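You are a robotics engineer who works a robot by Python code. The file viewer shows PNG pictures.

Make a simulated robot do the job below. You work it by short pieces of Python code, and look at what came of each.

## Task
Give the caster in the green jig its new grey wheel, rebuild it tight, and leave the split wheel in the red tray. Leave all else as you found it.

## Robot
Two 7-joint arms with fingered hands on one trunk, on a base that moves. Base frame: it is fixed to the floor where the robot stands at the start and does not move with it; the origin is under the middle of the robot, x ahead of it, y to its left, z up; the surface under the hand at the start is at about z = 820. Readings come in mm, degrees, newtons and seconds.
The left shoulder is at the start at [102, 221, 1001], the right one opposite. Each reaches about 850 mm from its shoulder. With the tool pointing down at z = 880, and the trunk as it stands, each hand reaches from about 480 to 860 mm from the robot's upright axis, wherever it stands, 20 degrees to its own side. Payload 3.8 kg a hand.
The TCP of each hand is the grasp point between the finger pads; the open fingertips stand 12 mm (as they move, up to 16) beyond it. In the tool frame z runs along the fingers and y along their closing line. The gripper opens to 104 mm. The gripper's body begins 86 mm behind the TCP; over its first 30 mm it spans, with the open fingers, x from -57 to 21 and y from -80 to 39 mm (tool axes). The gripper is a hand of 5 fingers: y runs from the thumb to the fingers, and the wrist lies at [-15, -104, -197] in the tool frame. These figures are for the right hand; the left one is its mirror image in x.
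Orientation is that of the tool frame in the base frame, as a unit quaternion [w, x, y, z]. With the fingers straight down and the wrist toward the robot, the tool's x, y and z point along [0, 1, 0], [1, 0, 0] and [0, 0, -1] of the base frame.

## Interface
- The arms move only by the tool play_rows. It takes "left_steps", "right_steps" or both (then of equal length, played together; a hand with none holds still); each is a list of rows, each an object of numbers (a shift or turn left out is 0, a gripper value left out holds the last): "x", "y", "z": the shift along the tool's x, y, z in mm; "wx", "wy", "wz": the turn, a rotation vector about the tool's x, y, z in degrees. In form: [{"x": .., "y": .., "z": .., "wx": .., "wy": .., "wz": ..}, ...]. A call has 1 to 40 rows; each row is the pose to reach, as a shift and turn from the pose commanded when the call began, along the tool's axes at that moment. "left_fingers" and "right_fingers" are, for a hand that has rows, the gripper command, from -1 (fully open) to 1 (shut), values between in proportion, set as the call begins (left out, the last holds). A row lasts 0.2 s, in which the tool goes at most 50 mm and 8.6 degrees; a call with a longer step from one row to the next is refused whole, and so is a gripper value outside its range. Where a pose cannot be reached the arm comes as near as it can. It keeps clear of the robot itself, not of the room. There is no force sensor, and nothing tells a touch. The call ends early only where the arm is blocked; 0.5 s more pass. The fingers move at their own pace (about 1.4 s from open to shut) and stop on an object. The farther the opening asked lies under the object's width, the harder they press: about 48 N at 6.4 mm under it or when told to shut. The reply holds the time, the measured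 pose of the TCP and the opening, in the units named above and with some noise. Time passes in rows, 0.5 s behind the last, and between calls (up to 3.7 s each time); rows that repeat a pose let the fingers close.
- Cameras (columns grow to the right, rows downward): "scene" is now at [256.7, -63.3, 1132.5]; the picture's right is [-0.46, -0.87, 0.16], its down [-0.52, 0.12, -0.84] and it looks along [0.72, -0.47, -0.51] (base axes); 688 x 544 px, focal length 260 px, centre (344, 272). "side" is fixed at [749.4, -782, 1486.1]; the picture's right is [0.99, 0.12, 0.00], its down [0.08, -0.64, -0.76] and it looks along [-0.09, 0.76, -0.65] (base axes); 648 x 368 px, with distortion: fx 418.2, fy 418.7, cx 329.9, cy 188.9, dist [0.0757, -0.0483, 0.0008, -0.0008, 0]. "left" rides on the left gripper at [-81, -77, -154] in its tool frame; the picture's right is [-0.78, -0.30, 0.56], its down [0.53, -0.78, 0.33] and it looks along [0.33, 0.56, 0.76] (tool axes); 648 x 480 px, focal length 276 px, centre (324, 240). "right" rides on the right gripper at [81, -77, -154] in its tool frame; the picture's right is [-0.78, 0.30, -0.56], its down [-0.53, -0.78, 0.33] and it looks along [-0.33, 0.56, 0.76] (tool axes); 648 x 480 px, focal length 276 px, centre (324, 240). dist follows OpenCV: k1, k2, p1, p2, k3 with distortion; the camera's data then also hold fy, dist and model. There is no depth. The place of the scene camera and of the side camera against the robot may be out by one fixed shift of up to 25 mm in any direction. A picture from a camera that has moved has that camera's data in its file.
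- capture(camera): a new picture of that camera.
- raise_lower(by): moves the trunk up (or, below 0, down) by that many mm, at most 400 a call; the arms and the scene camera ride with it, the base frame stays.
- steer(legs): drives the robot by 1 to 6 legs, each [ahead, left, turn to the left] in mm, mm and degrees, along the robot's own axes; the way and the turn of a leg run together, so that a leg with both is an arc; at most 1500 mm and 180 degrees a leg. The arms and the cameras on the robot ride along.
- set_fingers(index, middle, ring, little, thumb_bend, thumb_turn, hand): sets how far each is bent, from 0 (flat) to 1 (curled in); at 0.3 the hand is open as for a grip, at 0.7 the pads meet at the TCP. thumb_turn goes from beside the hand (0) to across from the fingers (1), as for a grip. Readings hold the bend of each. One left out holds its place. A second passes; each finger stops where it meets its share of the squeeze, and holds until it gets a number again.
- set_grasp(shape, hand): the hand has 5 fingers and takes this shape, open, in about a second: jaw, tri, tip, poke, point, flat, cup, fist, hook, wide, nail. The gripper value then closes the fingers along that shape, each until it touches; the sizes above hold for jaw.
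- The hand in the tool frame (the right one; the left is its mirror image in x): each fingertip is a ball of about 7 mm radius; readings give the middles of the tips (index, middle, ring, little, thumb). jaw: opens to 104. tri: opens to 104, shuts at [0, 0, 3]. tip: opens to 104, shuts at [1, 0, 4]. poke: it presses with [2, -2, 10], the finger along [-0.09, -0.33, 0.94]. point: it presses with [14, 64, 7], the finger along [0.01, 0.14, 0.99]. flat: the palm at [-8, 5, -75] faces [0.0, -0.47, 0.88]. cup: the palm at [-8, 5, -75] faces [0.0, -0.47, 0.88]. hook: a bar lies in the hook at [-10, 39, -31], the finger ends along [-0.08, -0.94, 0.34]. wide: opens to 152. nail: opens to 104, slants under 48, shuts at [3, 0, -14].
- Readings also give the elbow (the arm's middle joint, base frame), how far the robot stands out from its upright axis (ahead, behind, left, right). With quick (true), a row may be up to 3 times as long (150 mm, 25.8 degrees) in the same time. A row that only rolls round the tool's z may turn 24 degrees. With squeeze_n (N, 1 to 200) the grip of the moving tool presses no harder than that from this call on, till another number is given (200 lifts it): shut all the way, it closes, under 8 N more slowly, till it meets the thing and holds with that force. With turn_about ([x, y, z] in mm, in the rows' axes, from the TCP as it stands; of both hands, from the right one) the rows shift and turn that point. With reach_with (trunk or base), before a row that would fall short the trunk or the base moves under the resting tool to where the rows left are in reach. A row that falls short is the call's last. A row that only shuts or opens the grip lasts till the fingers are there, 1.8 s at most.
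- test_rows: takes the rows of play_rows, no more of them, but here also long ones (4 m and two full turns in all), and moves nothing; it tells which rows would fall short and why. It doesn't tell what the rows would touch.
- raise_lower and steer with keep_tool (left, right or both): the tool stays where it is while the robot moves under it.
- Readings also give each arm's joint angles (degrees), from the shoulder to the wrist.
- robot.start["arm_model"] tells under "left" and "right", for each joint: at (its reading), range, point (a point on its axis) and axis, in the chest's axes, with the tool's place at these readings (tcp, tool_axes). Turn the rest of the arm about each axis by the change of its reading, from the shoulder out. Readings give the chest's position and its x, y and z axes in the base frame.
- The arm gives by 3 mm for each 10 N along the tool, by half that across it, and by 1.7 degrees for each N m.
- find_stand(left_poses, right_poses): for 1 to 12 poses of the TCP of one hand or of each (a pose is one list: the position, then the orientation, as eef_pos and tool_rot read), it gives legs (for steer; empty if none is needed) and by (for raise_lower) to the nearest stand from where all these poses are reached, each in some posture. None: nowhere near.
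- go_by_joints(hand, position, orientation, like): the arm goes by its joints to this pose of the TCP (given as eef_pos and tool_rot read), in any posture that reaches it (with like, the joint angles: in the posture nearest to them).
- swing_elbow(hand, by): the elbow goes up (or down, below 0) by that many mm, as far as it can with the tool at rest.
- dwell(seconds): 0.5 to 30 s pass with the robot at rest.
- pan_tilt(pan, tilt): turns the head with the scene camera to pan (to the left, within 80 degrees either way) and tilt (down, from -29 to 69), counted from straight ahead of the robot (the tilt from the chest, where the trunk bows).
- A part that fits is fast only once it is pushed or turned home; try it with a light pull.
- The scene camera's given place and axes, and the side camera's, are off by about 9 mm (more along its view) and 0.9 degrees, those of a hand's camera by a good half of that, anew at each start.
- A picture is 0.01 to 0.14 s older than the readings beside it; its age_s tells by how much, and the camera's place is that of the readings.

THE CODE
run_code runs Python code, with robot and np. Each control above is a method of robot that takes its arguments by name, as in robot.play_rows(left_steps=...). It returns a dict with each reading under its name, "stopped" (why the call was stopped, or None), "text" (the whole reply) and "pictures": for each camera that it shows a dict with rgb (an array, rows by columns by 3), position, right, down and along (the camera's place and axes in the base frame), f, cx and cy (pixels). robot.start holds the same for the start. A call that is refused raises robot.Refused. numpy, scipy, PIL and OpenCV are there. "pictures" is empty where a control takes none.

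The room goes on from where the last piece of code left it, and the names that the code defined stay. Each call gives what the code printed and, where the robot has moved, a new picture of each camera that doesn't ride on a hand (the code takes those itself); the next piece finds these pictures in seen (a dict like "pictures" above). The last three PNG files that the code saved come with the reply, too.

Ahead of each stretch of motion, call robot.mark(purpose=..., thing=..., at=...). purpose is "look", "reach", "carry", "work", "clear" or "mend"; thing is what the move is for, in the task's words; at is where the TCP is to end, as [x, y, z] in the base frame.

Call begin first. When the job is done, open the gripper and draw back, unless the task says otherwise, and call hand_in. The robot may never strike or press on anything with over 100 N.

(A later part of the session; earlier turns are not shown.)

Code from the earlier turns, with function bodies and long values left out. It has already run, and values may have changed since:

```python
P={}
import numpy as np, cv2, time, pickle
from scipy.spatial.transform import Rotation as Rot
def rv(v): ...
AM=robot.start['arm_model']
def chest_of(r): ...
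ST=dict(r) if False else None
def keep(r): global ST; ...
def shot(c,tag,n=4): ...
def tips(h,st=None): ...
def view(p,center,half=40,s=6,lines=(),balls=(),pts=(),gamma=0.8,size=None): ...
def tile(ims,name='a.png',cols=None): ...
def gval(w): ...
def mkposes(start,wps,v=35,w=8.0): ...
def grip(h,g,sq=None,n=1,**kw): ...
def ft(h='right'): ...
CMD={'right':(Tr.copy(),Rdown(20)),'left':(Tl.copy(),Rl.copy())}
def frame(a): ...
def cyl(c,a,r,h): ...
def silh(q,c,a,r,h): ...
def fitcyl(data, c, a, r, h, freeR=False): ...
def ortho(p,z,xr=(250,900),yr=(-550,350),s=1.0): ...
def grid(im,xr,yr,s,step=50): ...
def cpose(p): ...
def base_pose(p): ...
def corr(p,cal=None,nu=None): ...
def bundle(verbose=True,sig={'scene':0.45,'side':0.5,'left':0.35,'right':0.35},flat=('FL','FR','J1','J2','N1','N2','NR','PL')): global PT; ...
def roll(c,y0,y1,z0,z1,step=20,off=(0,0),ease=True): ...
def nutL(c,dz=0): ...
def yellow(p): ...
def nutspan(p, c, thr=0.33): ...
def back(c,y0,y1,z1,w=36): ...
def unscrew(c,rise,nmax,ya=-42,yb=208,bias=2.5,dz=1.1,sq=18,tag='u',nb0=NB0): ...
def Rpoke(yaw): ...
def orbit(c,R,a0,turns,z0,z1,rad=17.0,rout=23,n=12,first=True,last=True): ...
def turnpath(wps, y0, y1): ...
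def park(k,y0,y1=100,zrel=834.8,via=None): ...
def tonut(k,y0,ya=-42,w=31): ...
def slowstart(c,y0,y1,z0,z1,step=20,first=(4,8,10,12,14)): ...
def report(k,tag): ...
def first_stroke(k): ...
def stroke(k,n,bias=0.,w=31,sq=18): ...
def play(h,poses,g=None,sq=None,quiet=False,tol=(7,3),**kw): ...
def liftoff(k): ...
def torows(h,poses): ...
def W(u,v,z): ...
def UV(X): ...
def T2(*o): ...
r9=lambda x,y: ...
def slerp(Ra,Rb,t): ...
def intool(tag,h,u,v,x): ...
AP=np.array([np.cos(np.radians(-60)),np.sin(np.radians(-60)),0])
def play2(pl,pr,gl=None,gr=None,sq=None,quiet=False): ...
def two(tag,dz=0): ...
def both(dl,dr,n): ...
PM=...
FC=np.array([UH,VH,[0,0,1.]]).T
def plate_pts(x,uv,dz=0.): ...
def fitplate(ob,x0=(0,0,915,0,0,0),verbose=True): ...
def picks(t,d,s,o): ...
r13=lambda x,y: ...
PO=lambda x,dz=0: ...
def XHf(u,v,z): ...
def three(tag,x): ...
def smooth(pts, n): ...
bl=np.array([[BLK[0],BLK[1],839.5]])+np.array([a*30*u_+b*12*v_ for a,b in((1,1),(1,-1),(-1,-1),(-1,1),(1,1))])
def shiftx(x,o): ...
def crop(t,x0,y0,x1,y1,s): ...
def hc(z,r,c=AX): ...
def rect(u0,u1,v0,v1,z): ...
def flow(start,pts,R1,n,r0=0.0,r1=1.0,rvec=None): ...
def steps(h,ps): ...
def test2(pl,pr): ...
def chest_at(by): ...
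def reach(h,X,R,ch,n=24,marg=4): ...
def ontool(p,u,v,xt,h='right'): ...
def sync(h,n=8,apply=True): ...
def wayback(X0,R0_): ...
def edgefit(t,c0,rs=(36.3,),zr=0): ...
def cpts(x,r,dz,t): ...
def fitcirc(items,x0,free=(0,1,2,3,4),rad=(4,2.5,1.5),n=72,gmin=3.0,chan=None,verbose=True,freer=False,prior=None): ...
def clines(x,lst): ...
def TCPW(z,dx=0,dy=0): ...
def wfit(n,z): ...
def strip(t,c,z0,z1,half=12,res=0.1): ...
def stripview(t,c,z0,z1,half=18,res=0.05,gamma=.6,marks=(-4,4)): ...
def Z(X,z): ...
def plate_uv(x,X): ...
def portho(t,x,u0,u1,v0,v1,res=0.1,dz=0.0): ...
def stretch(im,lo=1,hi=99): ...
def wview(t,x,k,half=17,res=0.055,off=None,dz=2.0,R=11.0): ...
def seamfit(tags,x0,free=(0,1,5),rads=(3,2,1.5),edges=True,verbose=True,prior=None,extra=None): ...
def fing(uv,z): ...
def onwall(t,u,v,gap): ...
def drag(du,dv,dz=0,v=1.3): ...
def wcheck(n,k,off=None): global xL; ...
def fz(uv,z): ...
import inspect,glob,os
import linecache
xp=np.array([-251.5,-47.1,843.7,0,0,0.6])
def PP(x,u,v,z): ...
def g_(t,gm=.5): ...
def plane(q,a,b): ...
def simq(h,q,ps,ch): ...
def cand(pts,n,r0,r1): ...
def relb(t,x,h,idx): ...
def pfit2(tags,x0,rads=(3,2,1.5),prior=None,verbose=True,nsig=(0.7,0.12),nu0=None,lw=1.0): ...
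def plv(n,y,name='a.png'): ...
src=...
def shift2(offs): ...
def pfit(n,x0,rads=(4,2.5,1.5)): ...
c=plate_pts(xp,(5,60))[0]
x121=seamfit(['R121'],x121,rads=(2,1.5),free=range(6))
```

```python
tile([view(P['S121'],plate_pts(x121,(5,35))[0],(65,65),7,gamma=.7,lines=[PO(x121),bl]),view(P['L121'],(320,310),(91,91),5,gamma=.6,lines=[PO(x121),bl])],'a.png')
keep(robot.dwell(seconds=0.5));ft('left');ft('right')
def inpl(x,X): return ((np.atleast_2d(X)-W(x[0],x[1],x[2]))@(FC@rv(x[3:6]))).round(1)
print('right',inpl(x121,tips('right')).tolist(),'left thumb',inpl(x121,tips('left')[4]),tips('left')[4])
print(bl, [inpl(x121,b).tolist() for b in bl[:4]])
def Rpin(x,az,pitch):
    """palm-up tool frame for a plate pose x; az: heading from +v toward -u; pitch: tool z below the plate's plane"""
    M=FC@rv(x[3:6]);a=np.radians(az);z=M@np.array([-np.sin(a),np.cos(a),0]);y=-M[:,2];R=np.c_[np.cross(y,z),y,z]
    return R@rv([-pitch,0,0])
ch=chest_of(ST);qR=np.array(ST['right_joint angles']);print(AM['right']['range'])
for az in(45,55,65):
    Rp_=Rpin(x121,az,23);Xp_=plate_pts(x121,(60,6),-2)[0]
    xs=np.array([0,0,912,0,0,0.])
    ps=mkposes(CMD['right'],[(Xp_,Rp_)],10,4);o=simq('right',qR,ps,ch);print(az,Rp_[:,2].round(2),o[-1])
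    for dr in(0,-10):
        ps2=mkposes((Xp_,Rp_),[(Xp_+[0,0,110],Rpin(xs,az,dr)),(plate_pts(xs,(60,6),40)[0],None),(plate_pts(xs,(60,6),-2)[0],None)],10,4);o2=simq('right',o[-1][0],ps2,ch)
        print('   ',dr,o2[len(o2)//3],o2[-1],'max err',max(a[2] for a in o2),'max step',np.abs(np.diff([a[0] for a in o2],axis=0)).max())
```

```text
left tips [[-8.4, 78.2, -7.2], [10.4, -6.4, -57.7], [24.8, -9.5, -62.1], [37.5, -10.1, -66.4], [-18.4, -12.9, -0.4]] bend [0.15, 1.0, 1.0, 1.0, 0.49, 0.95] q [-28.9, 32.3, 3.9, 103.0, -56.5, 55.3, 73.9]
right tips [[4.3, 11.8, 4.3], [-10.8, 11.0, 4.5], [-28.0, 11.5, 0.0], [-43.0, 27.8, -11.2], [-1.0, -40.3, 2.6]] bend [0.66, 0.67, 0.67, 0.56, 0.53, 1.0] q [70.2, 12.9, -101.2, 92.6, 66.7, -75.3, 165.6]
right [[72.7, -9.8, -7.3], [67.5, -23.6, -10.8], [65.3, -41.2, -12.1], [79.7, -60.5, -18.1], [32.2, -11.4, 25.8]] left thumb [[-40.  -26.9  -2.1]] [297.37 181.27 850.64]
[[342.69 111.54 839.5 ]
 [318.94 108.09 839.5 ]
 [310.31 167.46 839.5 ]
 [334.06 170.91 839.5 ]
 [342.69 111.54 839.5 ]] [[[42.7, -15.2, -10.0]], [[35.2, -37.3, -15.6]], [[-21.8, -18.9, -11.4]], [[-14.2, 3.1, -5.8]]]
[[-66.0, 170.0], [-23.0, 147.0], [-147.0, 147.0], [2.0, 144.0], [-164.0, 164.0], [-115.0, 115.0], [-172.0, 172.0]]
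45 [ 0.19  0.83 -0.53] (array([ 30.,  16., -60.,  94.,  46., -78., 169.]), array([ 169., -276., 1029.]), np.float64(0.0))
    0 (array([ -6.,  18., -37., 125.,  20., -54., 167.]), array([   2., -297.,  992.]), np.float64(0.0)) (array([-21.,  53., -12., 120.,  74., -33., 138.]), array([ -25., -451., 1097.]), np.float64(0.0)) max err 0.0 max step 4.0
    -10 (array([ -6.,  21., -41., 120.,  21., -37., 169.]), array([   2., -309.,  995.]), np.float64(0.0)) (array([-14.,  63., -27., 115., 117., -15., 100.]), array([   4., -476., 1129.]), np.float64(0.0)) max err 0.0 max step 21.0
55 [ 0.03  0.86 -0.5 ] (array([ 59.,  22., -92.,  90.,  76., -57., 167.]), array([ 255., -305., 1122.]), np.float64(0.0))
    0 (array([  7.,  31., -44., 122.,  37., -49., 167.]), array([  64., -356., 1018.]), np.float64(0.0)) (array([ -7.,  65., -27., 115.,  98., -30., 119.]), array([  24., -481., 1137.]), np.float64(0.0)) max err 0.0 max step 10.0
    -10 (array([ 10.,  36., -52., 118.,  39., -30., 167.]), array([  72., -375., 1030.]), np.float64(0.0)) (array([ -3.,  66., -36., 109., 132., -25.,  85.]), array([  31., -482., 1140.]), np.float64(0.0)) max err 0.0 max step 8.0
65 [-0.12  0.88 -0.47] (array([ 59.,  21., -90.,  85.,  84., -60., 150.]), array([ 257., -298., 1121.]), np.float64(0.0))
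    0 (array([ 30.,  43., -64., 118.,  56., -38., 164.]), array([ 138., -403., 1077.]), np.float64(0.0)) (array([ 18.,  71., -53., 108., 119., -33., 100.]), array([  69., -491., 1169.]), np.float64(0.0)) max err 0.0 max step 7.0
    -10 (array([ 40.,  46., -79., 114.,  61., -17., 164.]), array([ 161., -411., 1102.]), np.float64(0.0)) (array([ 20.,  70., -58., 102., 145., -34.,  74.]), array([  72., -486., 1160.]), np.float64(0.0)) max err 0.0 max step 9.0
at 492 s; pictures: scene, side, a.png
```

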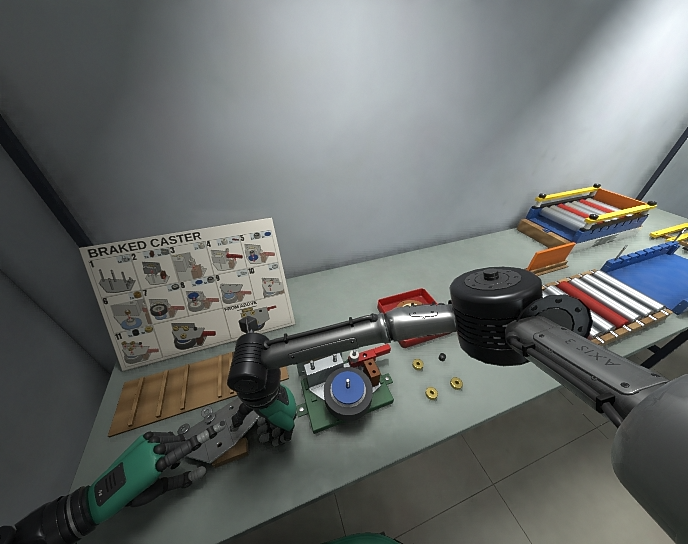

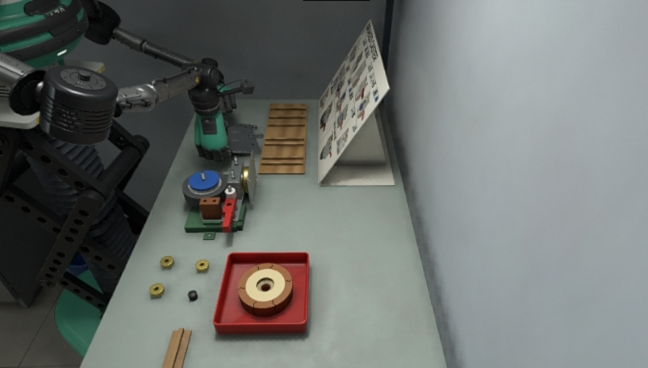

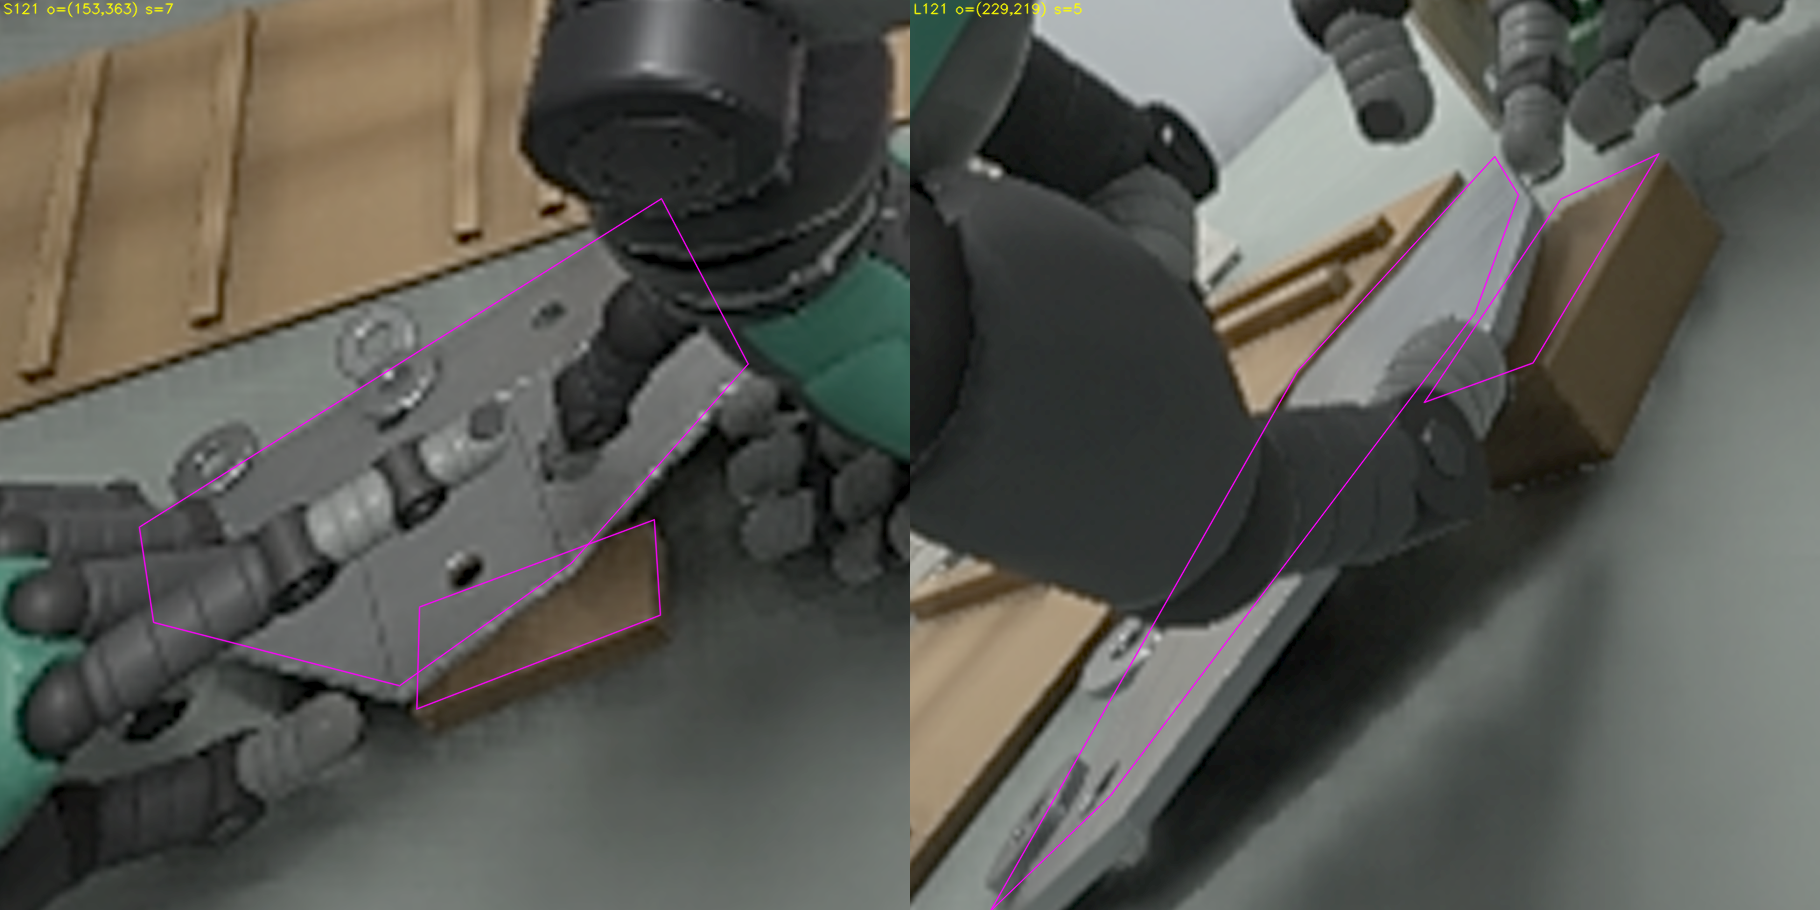

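```python
print([(t,P[t]['st']['right_shape']) for t in P if isinstance(P[t],dict) and P[t].get('st') and t[0]=='R'][-45:-20])
print([gval(w) for w in(0,14,31,104)])
# plate pose with its far edge on the bench
shot('right','R122',6);shot('left','L122',6)
y122=pfit2(['R122','L122'],x121+[0,0,-1.5,0,0,0],rads=(4,2.5,1.5));x122=y122[:6]
for k in('FL','FR','NR','N1','N2'):print(k,plate_pts(x122,PM[k],-4)[0].round(1),end='; ')
print();plv('122',y122)
AZ=38;FB=np.array([0.5,14,4.5])
def pinpose(x,back=0,up=0):
    R=Rpin(x,AZ,25);hd=R[:,2]*[1,1,0];hd/=np.linalg.norm(hd)
    return plate_pts(x,(56.8,4.2),-12.2)[0]-R@FB-back*hd+[0,0,up],R
Xp_,Rp_=pinpose(x122);print(Xp_,Rp_.round(2),[(Xp_+Rp_@np.array(t)).round(1) for t in([9.5,14,4.5],[-8.6,14,4.5],[0,-14,3])])
Xq_,_=pinpose(x122,24,2)
pr=flow(CMD['right'],[CMD['right'][0]+[-3,-22,20],Xq_+[-4,-8,18],Xq_],Rp_,11,0.1,0.85);print(steps('right',pr))
for a in simq('right',qR,pr,ch)[::2]:print(a)
xs=np.array([0,0,912,0,0,0.]);Rf=Rpin(xs,AZ,-5)
test2(None,pr+[(Xp_,Rp_),(Xp_+[0,0,110],Rf),(plate_pts(xs,(55,6),40)[0],Rf),(plate_pts(xs,(55,6),-2)[0],Rf)])
```

```text
[('R72', 'tri'), ('R73', 'tri'), ('R74', 'tri'), ('R75', 'tri'), ('R76', 'tri'), ('R77', 'tri'), ('R78', 'tri'), ('R79', 'tri'), ('R80', 'tri'), ('R81', 'tri'), ('R82', 'tri'), ('R85', 'tri'), ('R89', 'fingers'), ('R90', 'fingers'), ('R91', 'fingers'), ('R92', 'fingers'), ('R93', 'fingers'), ('R94', 'fingers'), ('R95', 'fingers'), ('R96', 'fingers'), ('R97', 'fingers'), ('R98', 'fingers'), ('R99', 'fingers'), ('R100', 'fingers'), ('R101', 'fingers')]
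[1.0, 0.7307692307692308, 0.40384615384615385, -1.0]
plate ['R122', 'L122'] [-256.54    0.72  844.29  -14.11   -2.48   18.1    -0.74   -0.74    0.51] n [19, 17, 47, 31, 25, 12, 9, 21, 11, 21, 24, 20, 12, 18, 10] med 0.16
FL [372.7 257.3 820.6]; FR [440.2 121.8 821.2]; NR [373.5  88.5 840.1]; N1 [328.8 131.1 845.2]; N2 [309.3 170.3 845.1]; 
[366.45 112.58 845.49] [[ 0.89 -0.37  0.28]
 [-0.44 -0.48  0.76]
 [-0.15 -0.8  -0.59]] [array([370.9, 105.1, 830.3]), array([354.9, 113.1, 833. ]), array([372.5, 121.6, 854.9])]
(np.float64(8.1), np.float64(6.4))
(array([  70.,   13., -101.,   92.,   67.,  -76.,  165.]), array([ 288., -257., 1163.]), np.float64(0.0))
(array([ 64.,  17., -93.,  95.,  63., -78., 169.]), array([ 272., -277., 1137.]), np.float64(0.0))
(array([ 43.,  19., -71., 101.,  49., -88., 169.]), array([ 212., -292., 1065.]), np.float64(0.0))
(array([ 27.,  14., -56., 101.,  37., -91., 169.]), array([ 155., -270., 1019.]), np.float64(0.0))
(array([ 18.,  10., -48., 101.,  30., -90., 169.]), array([ 117., -250., 1000.]), np.float64(0.0))
(array([ 17.,   9., -47., 101.,  29., -89., 169.]), array([ 113., -246.,  998.]), np.float64(0.0))
every row is in reach
right fingertips at the last pose, as now bent (base frame): [[393.0, -148.0, 898.0], [382.0, -137.0, 899.0], [367.0, -128.0, 898.0], [349.0, -125.0, 880.0], [385.0, -148.0, 949.0]]
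at 492 s; pictures: scene, side, a.png
```

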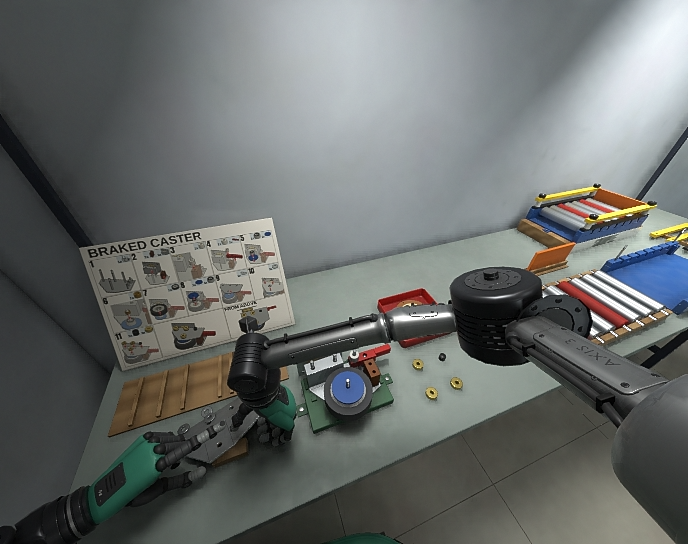

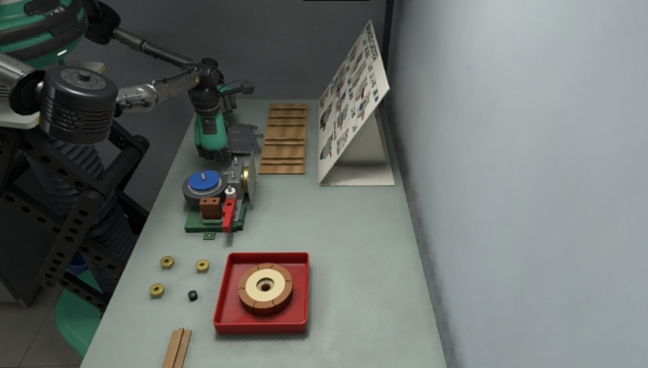

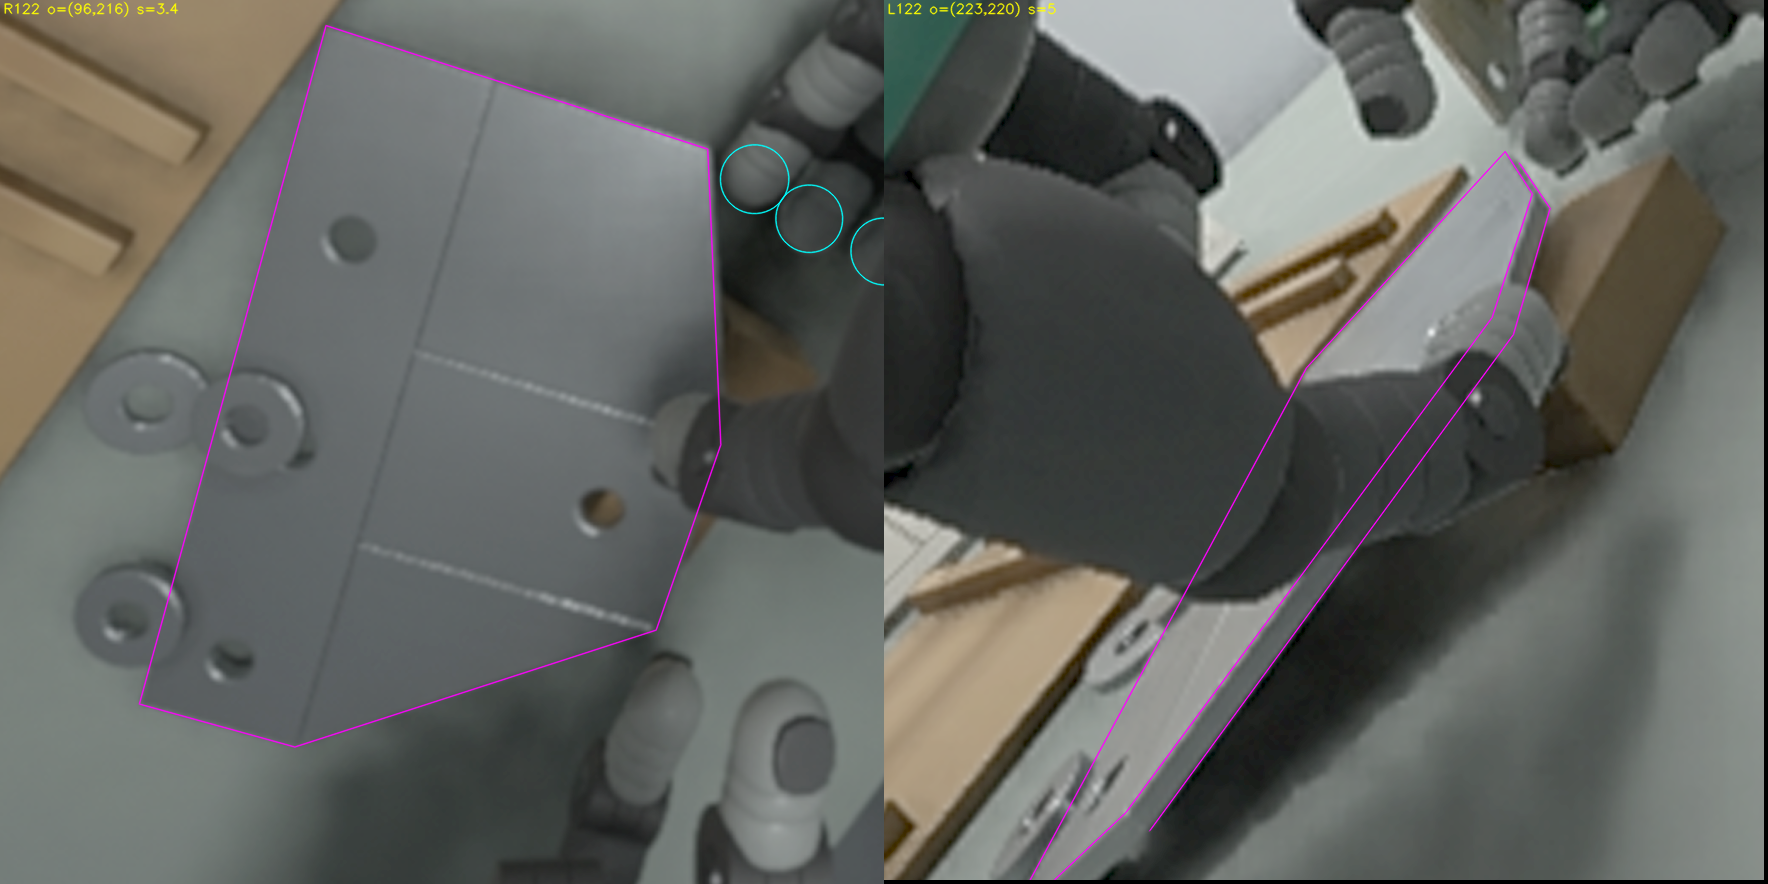

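```python
pl=flow(CMD['left'],[CMD['left'][0]-30*AP+[0,0,8],[280,228,885]],None,9)
pr=flow(CMD['right'],[CMD['right'][0]+[-2,-26,26],Xq_+[-4,-10,22],Xq_],Rp_,12,0.1,0.85)
robot.mark(purpose='mend',thing='side plate of the caster',at=Xp_.round(1).tolist())
play2(pl,pr,gr=gval(14),sq=45)
keep(robot.dwell(seconds=0.5));ft();print(ST['right_shape'],ST['right_elbow'])
shot('right','R123',6);shot('left','L123',6)
y123=pfit2(['R123','L123'],x122,rads=(4,2.5,1.5));plv('123',y123)
print(relb('R123',y123[:6],'right',[0,1,4]).tolist(),tips('right'))
```

```text
left t 494.9 [281.5 227.1 883.9] err [ 1.5 -0.9 -1.1] [ 0.22 -0.05  0.03] w 77.1
right t 494.9 [359.   89.3 847.1] err [ 0.81 -0.75 -0.39] [ 0.27 -0.2  -0.08] w 15.6
right tips [[9.0, 13.8, 4.1], [-7.9, 13.3, 3.8], [-24.2, -7.1, -55.8], [-36.8, -8.0, -62.2], [0.6, -14.9, 2.3]] bend [0.64, 0.65, 0.95, 0.96, 0.64, 1.0] q [19.9, 12.4, -51.3, 101.2, 33.1, -86.8, 172.6]
tri [127.2, -261.9, 1008.3]
plate ['R123', 'L123'] [-254.87    1.17  844.02  -14.25   -2.43   18.08    0.3     1.04   -0.65] n [19, 16, 20, 37, 14, 8, 6, 26, 11, 10, 18, 20, 14, 19, 10] med 0.11
[[79.6, -7.3, -14.6], [66.3, -17.8, -14.0], [66.6, -4.4, 12.3]] [[363.23  81.81 831.96]
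 [348.36  89.26 835.03]
 [324.68  60.7  888.48]
 [312.05  61.8  894.8 ]
 [365.88  97.76 857.17]]
at 495 s; pictures: scene, side, a.png
```

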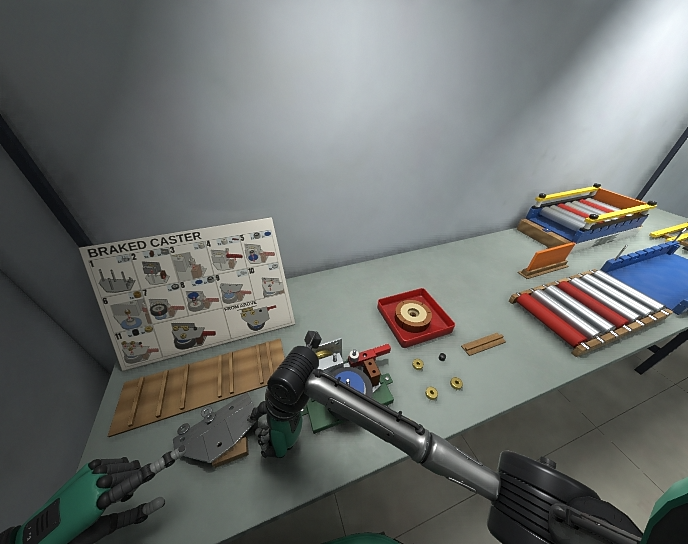

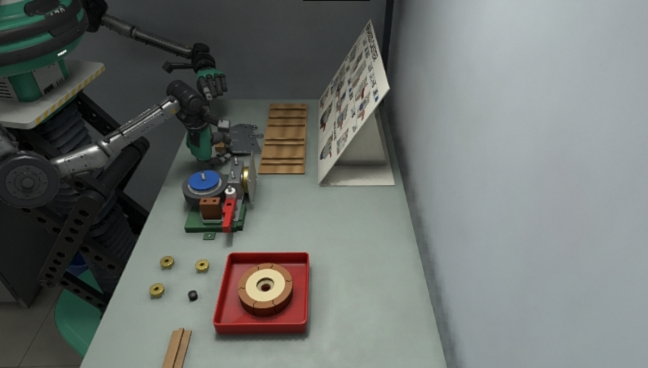

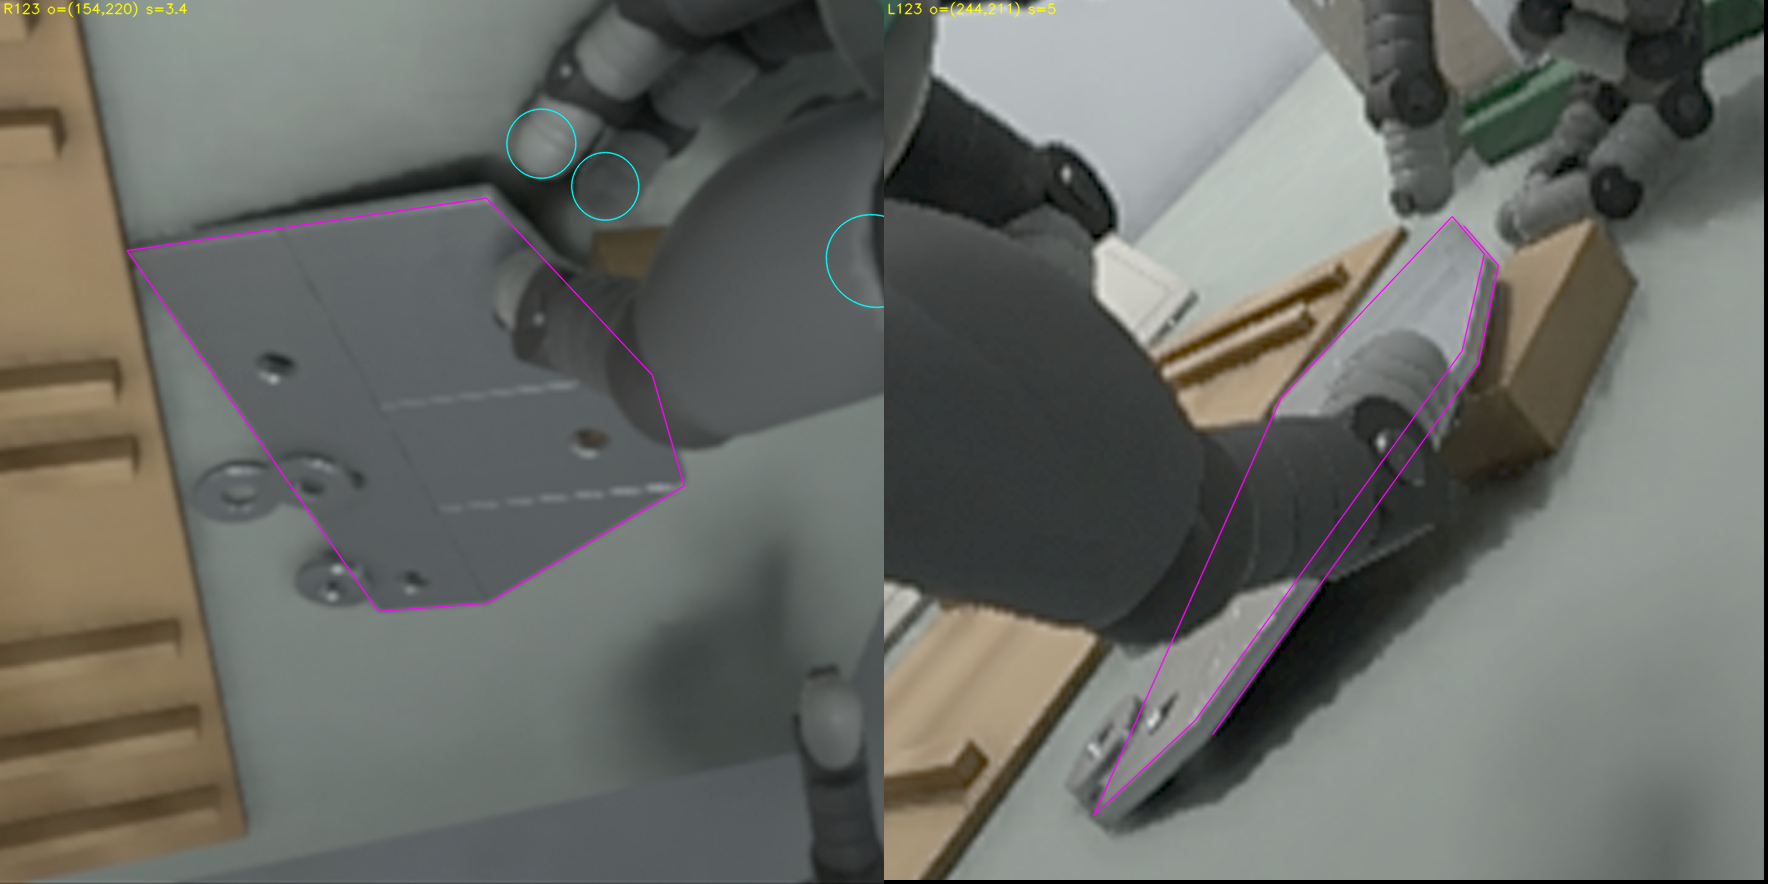

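```python
x123=y123[:6];M=FC@rv(x123[3:6])
cur=relb('R123',x123,'right',[0,1]).mean(0);dlt=M@(np.array([56.8,4.2,-12.4])-cur);print(dlt)
X=CMD['right'][0];tg=X+dlt
robot.mark(purpose='reach',thing='side plate of the caster',at=tg.round(1).tolist())
play('right',[(p,Rp_) for p in smooth([X,X+dlt*[.4,.4,1],tg],8)])
shot('right','R124',2);shot('right','R124',6);shot('left','L124',6)
y124=pfit2(['R124','L124'],x123,rads=(4,2.5,1.5));plv('124',y124)
print(relb('R124',y124[:6],'right',[0,1,4]).tolist(),tips('right')[[0,1,4]]);ft()
```

```text
[ 7.76 21.89 -2.37]
right t 497.2 pos [366.7 112.5 845.5] yaw -112.6 err [0.75 0.56 0.37] [ 0.27 -0.2  -0.08] w 15.7 
plate ['R124', 'L124'] [-253.11    2.69  845.39  -14.81   -1.95   18.44   -0.3     1.23    1.33] n [14, 4, 31, 39, 21, 10, 27, 11, 13, 16, 17, 14, 15, 11] med 0.13
[[60.1, 8.6, -12.4], [46.3, -2.5, -12.3], [46.9, 11.4, 14.4]] [[370.73 105.11 830.76]
 [354.86 112.61 833.76]
 [373.38 121.06 855.97]]
right tips [[9.0, 13.8, 4.1], [-8.8, 13.7, 3.6], [-24.2, -7.1, -55.8], [-36.8, -8.0, -62.2], [0.6, -14.9, 2.3]] bend [0.64, 0.65, 0.95, 0.96, 0.64, 1.0] q [21.9, 8.2, -52.2, 96.4, 31.9, -86.4, 172.7]
at 497 s; pictures: scene, side, a.png
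```

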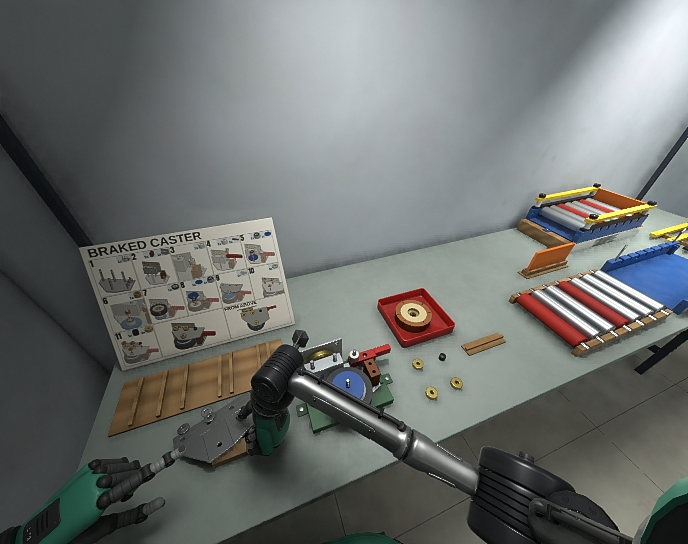

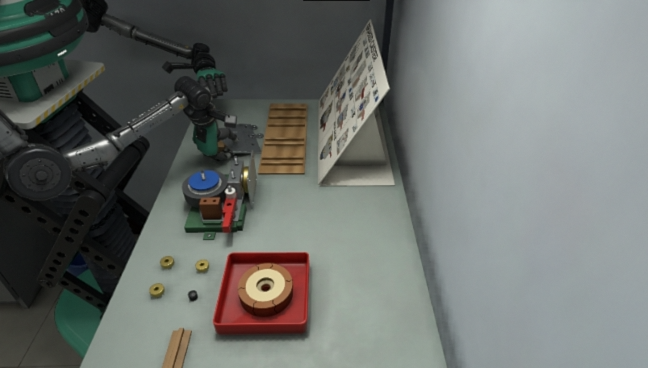

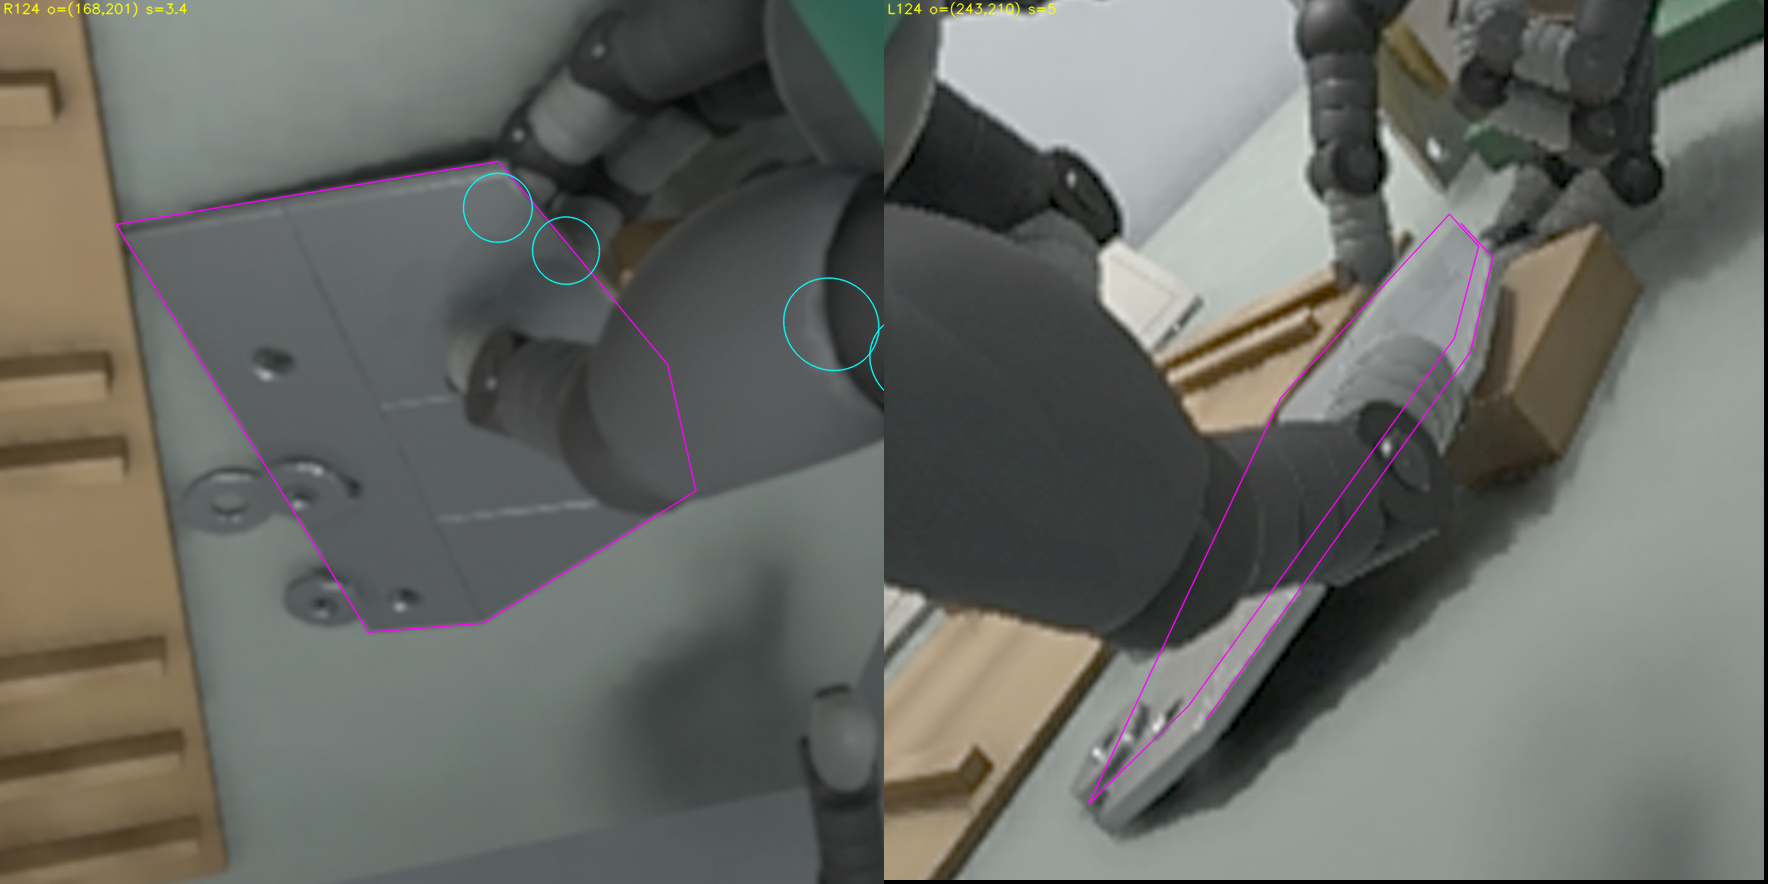

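```python
grip('right',1,sq=25,n=4);ft()
src=inspect.getsource(pfit2) if False else src
src=src.replace("dzs=[-4.] if (P[t]['cam']=='left' or a[1]==b[1]) else [0.]","dzs=[-4.]");exec(src)
shot('right','R125',2);shot('right','R125',6);shot('left','L125',6)
y125=pfit2(['R125','L125'],x123+[0,0,2,-2,0,0],rads=(5,3,2,1.5));plv('125',y125)
print(relb('R125',y125[:6],'right',[0,1,4]).tolist(),tips('right')[[0,1,4]])
```

```text
right t 499.2 pos [366.1 113.  845. ] yaw -112.8 err [ 0.15  1.06 -0.13] [ 0.32 -0.15 -0.2 ] w 3.4 
right tips [[8.9, 10.0, 4.2], [-8.2, 9.2, 3.3], [-23.5, -6.9, -63.2], [-36.3, -6.2, -68.8], [0.1, -2.7, 2.2]] bend [0.67, 0.68, 1.0, 1.0, 0.72, 1.0] q [21.8, 8.3, -52.2, 96.3, 31.8, -86.1, 172.7]
plate ['R125', 'L125'] [-255.67    0.42  844.2   -14.16   -2.46   18.23    0.55    0.33   -0.4 ] n [19, 12, 28, 41, 21, 9, 3, 26, 11, 11, 17, 18, 14, 17, 11] med 0.11
[[61.3, 10.9, -8.7], [48.0, 0.1, -7.6], [52.2, 8.3, 3.7]] [[371.45 107.53 833.24]
 [356.37 114.79 836.95]
 [367.81 115.91 845.86]]
at 499 s; pictures: scene, side, a.png
```

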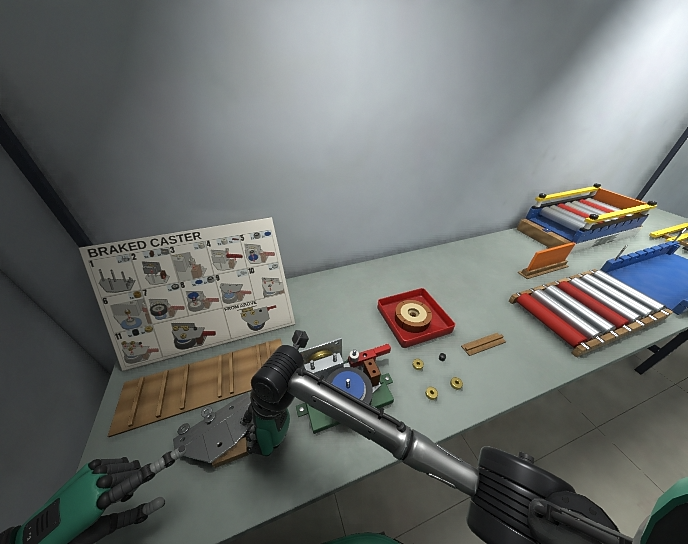

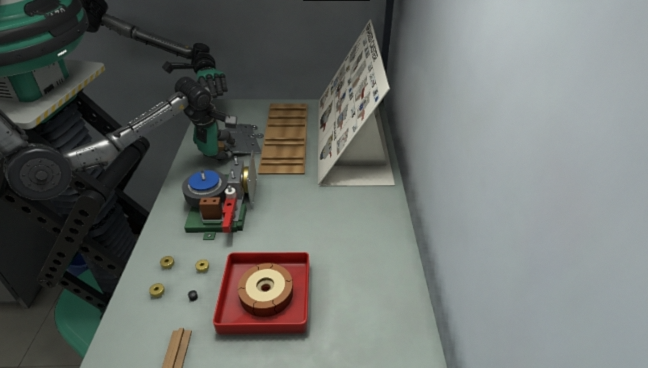

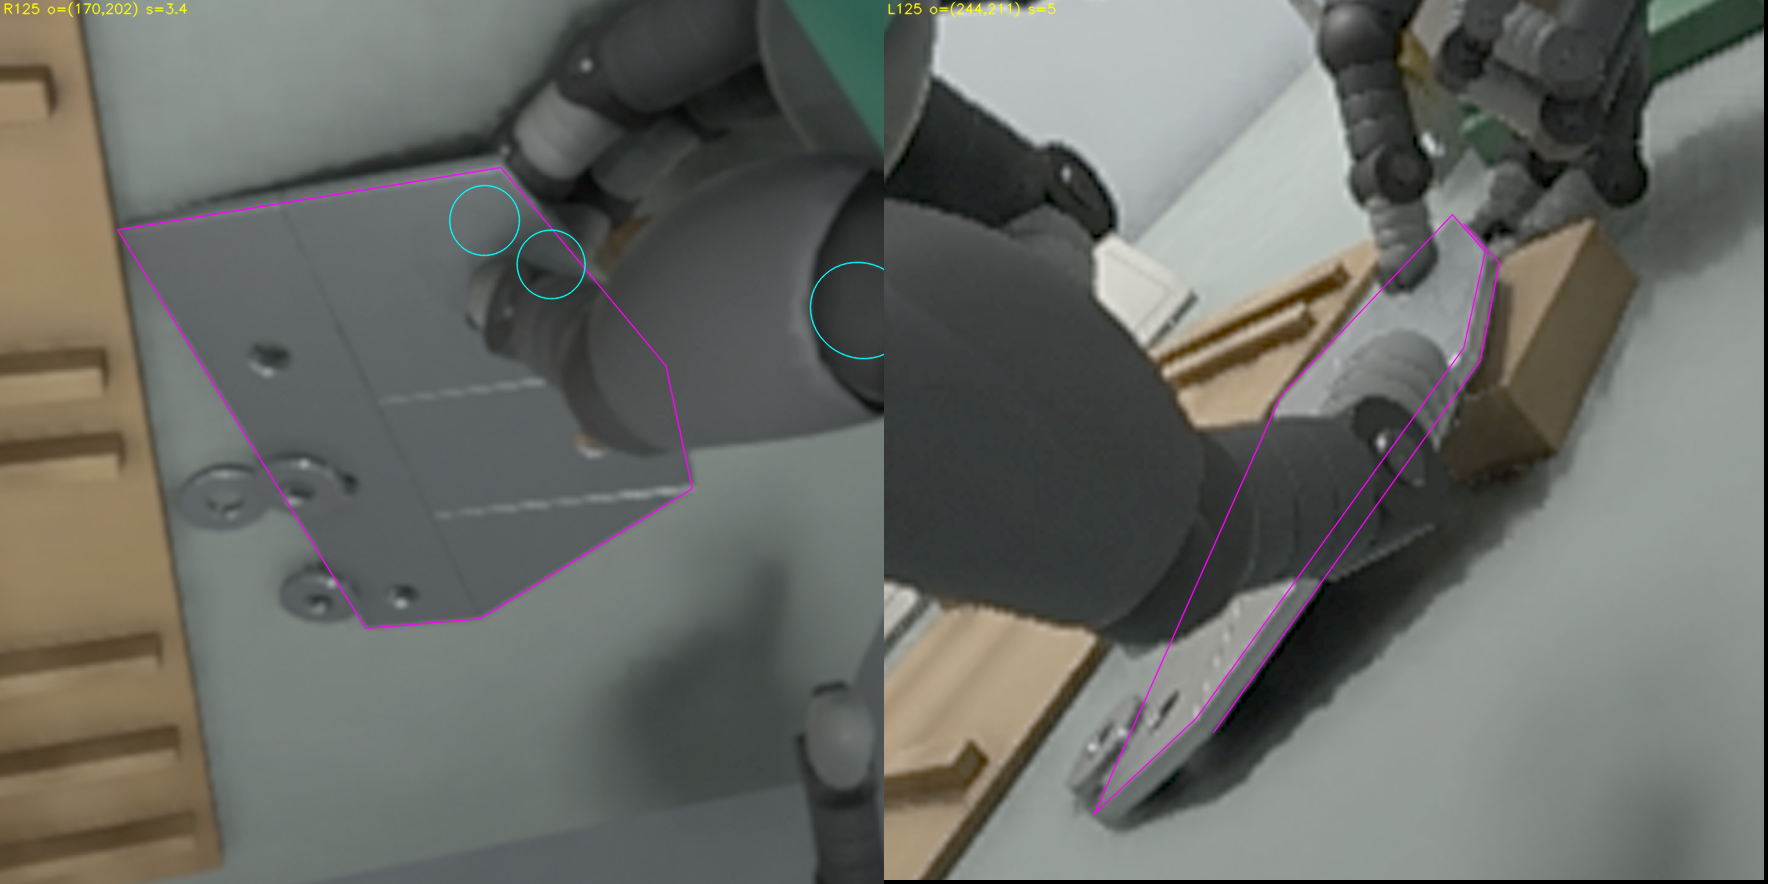

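```python
hd=np.degrees(np.arctan2(Rp_[1,2],Rp_[0,2]));print(hd)
def Rup(head,pitch,rl=0):
    a=np.radians(head);z=np.array([np.cos(a),np.sin(a),0]);y=np.array([0,0,-1.]);return np.c_[np.cross(y,z),y,z]@rv([-pitch,0,0])@rv([0,0,rl])
print(Rot.from_matrix(Rup(hd,36).T@Rp_).as_rotvec(degrees=True))
X=CMD['right'][0];R1=Rup(65,8)
ps=flow(CMD['right'],[X+[-2,-2,15],X+[-8,-6,42]],R1,14,0.08,1.0);print(steps('right',ps))
for a in simq('right',ST['right_joint angles'],ps,ch)[1::3]:print(a)
robot.mark(purpose='carry',thing='side plate of the caster, onto its studs',at=plate_pts(xs,(55,6),-2)[0].round(1).tolist())
play('right',ps,g=1,sq=48);ft()
shot('right','R126',3);shot('right','R126',6);shot('left','L126',6)
tile([view(P['R126'],(300,330),150,3,gamma=.7),view(P['L126'],(330,280),112,4,gamma=.6)],'a.png')
```

```text
69.86563457438035
[ 0.01 -0.   10.6 ]
(np.float64(5.6), np.float64(3.0))
(array([ 18.,   6., -48.,  97.,  28., -87., 169.]), array([ 117., -229.,  998.]), np.float64(0.0))
(array([ 14.,   9., -47., 102.,  27., -82., 167.]), array([ 101., -245.,  994.]), np.float64(0.0))
(array([ 10.,  13., -46., 108.,  27., -74., 165.]), array([  78., -266.,  991.]), np.float64(0.0))
(array([  6.,  16., -45., 112.,  27., -64., 163.]), array([  58., -283.,  990.]), np.float64(0.0))
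(array([  3.,  18., -45., 112.,  28., -57., 160.]), array([  45., -292.,  991.]), np.float64(0.0))
right t 502.3 pos [357.1 106.3 887. ] yaw -93.7 err [-0.85  0.36 -0.13] [ 0.1  -0.05  0.02] w 0.1 
right tips [[8.5, 8.2, 2.8], [-8.8, 9.1, 1.8], [-24.7, -3.3, -64.6], [-37.9, -5.4, -70.2], [0.1, -2.7, 2.2]] bend [0.7, 0.7, 1.0, 1.0, 0.72, 1.0] q [-2.4, 12.7, -39.3, 112.2, 26.1, -59.4, 153.3]
at 502 s; pictures: scene, side, a.png
```

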